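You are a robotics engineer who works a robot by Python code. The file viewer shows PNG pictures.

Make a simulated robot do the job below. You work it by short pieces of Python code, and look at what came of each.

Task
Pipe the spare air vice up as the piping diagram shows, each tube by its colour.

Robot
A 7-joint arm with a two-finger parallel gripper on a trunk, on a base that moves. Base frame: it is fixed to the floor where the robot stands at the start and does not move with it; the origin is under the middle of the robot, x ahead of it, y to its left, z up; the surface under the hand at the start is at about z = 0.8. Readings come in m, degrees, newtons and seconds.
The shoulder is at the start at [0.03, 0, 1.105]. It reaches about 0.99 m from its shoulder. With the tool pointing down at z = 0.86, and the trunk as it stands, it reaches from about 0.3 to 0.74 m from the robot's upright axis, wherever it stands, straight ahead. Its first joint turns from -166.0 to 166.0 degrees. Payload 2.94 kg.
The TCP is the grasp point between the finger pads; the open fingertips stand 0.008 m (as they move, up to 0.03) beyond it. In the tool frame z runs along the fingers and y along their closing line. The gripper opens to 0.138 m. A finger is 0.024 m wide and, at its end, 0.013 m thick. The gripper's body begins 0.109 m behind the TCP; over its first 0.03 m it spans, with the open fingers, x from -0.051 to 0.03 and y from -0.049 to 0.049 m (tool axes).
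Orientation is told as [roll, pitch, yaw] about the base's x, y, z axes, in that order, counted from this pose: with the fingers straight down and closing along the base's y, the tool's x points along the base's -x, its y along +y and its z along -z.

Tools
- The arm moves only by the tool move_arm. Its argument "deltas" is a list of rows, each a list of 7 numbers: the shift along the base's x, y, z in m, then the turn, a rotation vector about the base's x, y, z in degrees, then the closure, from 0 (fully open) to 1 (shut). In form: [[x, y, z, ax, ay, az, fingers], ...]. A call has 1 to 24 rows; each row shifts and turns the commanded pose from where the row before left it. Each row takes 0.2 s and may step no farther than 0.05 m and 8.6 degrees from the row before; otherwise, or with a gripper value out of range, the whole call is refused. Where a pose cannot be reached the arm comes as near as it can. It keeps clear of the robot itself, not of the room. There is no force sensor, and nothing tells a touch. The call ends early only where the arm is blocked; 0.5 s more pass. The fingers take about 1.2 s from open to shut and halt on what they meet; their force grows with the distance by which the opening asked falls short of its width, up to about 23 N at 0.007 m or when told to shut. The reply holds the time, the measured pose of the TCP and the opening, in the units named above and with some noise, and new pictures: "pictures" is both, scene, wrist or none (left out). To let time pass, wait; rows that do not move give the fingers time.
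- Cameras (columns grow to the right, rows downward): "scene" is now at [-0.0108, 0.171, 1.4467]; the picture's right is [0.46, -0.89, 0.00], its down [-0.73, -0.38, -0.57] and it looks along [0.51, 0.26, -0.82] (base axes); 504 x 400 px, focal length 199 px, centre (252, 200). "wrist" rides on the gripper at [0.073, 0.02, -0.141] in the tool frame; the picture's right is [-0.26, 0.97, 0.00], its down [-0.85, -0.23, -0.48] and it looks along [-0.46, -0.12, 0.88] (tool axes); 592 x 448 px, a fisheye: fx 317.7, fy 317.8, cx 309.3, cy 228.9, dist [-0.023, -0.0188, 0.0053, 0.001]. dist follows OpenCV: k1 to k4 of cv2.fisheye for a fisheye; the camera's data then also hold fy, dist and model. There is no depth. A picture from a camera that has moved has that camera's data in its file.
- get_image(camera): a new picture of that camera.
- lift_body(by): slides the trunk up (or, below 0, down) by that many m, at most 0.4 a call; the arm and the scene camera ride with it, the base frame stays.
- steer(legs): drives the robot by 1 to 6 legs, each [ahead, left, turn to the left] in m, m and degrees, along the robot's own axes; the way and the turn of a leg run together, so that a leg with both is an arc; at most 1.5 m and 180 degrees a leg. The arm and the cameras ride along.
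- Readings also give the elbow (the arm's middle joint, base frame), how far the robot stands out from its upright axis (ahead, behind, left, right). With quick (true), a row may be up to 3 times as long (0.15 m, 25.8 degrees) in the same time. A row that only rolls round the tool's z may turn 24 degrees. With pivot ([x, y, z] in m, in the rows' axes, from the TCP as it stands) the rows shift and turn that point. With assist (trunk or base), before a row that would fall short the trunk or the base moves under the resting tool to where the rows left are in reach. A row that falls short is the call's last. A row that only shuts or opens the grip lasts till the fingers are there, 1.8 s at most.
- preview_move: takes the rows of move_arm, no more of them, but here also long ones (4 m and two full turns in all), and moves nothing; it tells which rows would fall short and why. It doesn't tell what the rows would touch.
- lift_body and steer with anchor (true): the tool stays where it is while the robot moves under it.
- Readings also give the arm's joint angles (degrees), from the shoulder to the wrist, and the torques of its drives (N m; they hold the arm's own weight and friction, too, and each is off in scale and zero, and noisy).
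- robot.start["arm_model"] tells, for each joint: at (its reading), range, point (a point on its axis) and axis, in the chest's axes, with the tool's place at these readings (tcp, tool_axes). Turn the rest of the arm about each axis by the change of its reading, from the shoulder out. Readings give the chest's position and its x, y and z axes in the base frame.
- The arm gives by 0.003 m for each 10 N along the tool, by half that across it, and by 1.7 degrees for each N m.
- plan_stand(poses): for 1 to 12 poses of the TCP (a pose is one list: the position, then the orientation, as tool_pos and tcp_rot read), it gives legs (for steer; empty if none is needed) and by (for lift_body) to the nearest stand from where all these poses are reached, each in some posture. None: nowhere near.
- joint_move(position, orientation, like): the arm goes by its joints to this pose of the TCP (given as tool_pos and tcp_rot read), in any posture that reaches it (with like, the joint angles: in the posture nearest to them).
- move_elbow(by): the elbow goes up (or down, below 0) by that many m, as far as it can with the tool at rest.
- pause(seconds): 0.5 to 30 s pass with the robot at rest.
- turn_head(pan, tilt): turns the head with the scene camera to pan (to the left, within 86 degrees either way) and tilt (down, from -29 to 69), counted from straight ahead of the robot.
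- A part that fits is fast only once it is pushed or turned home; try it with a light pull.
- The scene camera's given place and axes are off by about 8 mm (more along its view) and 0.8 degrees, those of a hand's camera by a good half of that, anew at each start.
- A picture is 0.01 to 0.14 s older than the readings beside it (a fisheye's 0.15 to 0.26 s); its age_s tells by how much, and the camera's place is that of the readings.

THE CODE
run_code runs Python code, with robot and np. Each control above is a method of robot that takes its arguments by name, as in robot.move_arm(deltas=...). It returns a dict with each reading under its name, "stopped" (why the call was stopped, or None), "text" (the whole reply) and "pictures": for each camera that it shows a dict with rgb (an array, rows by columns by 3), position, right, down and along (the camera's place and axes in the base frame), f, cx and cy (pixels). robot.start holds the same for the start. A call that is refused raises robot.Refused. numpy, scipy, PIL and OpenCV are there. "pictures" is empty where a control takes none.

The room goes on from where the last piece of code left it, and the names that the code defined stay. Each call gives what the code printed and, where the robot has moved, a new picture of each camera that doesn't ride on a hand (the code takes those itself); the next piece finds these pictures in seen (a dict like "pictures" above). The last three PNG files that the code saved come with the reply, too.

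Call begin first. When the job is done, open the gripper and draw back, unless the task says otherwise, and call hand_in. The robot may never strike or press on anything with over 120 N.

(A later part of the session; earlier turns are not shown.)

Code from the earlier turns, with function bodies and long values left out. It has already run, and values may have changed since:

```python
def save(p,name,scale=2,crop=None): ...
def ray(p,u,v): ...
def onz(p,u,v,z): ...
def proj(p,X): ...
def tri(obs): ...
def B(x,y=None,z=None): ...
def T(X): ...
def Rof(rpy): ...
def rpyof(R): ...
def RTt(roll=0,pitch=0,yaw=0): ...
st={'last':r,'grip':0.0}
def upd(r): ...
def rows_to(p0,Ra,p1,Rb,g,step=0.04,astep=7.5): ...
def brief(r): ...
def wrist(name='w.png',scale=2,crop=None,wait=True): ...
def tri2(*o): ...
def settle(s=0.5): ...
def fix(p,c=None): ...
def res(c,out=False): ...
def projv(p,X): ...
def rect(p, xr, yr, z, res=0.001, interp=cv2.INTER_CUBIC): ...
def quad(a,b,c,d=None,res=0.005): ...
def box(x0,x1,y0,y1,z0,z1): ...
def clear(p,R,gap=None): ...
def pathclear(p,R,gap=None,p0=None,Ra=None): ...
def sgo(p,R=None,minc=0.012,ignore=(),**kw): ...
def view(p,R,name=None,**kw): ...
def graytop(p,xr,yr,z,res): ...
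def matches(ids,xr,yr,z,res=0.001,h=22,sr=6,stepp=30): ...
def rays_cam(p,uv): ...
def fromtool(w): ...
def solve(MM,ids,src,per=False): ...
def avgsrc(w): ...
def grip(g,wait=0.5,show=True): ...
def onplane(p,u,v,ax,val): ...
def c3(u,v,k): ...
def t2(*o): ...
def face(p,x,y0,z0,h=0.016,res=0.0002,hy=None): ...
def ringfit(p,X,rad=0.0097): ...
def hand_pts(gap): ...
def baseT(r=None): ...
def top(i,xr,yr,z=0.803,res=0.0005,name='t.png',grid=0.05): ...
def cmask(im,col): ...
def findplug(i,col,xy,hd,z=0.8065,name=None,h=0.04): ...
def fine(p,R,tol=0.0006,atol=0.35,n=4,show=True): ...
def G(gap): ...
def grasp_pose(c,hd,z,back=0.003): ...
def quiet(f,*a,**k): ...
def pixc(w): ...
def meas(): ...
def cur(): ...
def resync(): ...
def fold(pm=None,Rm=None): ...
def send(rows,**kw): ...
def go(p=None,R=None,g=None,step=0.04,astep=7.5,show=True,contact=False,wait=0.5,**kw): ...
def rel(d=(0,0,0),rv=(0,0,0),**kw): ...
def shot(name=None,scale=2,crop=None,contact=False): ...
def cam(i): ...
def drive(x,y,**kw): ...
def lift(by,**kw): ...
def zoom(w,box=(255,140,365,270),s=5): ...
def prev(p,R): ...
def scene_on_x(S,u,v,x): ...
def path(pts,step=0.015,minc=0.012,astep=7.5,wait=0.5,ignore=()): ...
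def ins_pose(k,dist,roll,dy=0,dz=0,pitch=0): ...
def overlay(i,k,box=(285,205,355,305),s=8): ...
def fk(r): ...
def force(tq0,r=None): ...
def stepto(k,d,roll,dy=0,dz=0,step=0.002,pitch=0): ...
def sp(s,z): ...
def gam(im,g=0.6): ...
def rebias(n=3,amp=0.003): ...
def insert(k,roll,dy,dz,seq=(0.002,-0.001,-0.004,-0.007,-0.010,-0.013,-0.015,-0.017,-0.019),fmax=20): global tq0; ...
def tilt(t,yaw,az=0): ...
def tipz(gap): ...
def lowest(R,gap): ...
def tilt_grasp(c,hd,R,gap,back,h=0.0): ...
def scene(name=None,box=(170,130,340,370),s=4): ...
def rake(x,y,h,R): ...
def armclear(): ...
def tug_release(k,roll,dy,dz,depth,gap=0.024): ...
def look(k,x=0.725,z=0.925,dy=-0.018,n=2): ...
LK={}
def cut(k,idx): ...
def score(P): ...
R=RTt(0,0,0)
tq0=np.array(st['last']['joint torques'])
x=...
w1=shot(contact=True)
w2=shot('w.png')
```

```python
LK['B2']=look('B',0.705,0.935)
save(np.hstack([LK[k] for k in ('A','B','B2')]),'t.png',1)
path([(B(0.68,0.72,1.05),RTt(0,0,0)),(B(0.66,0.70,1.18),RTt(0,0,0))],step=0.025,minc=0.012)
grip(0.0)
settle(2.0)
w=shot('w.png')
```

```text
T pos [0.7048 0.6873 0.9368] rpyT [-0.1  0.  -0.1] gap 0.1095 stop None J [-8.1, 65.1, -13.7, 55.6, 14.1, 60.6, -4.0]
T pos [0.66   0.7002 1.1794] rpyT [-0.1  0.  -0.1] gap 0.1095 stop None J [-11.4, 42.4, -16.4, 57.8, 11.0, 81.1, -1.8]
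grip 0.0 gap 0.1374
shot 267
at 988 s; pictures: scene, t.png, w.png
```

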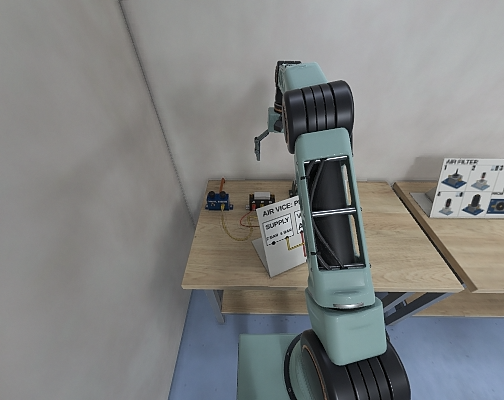

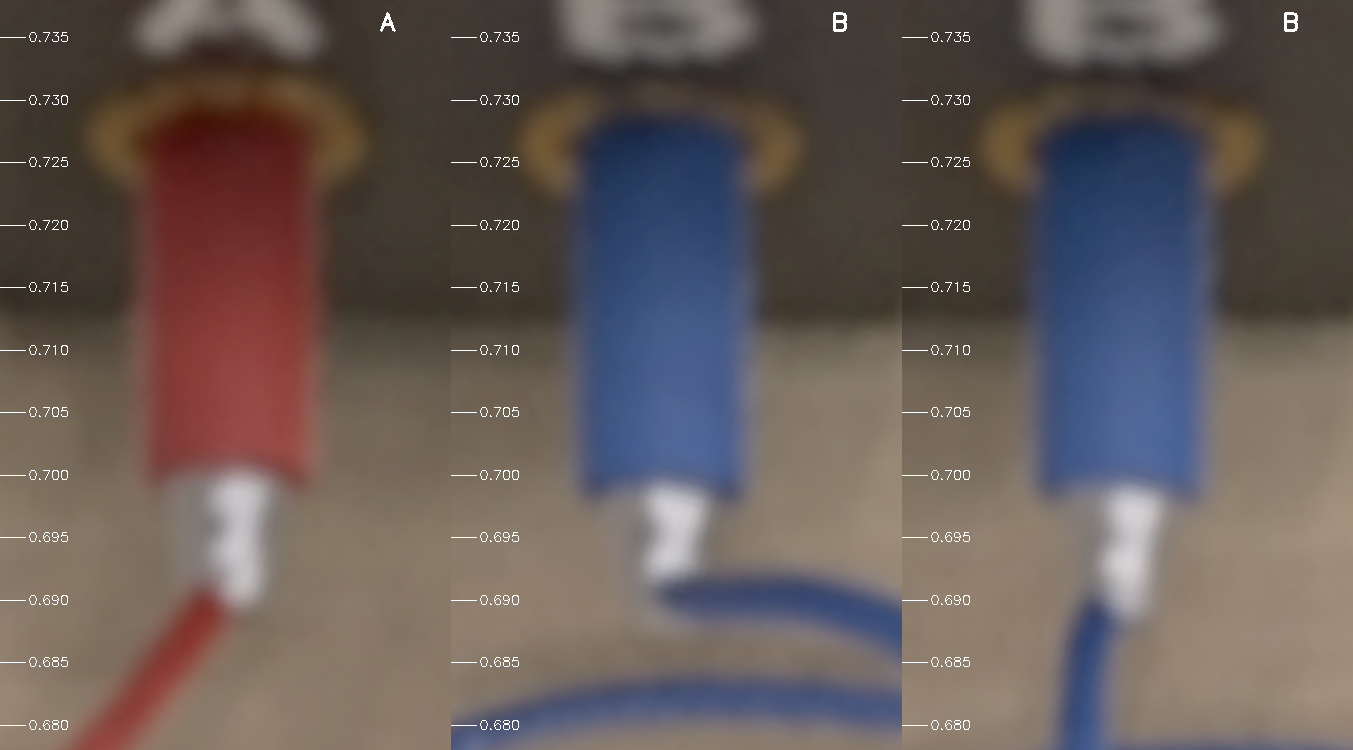

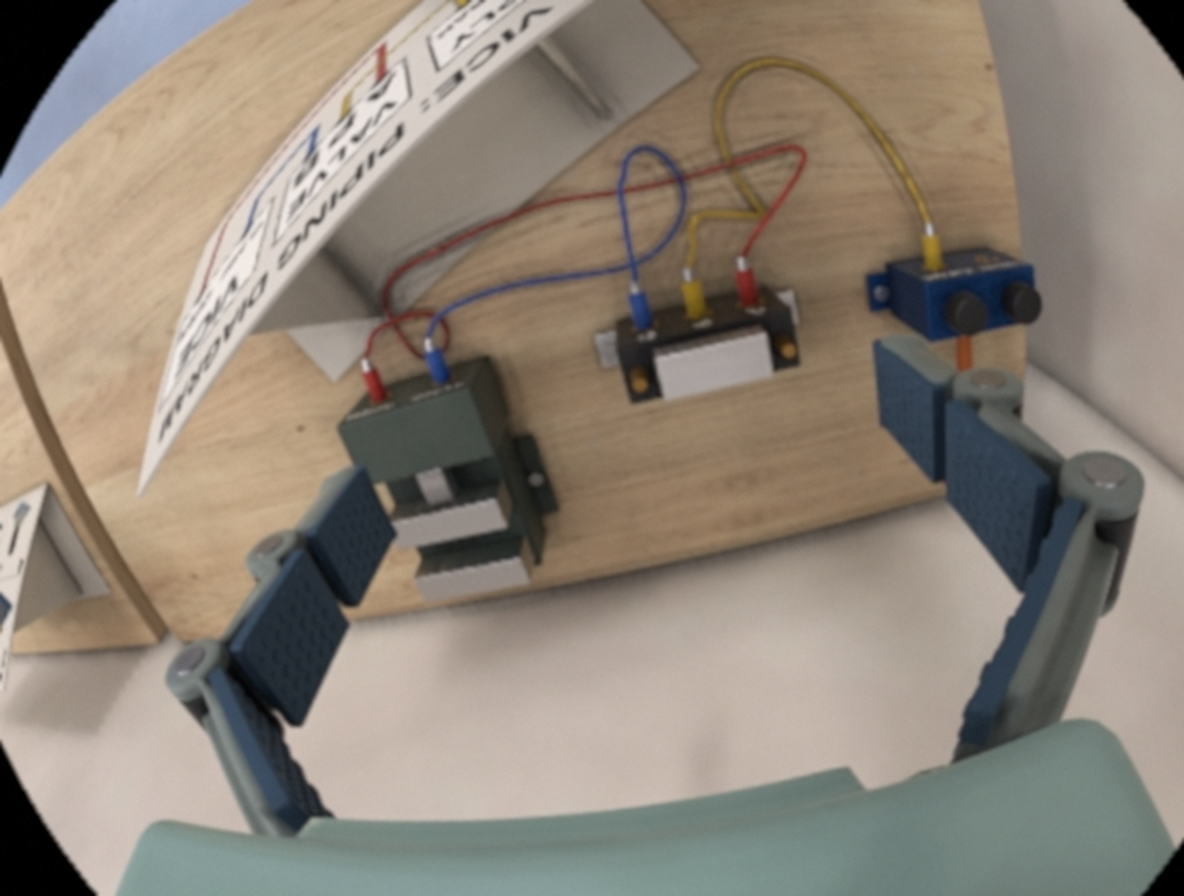

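Request:
hand_in()

```text
Handed in.
```

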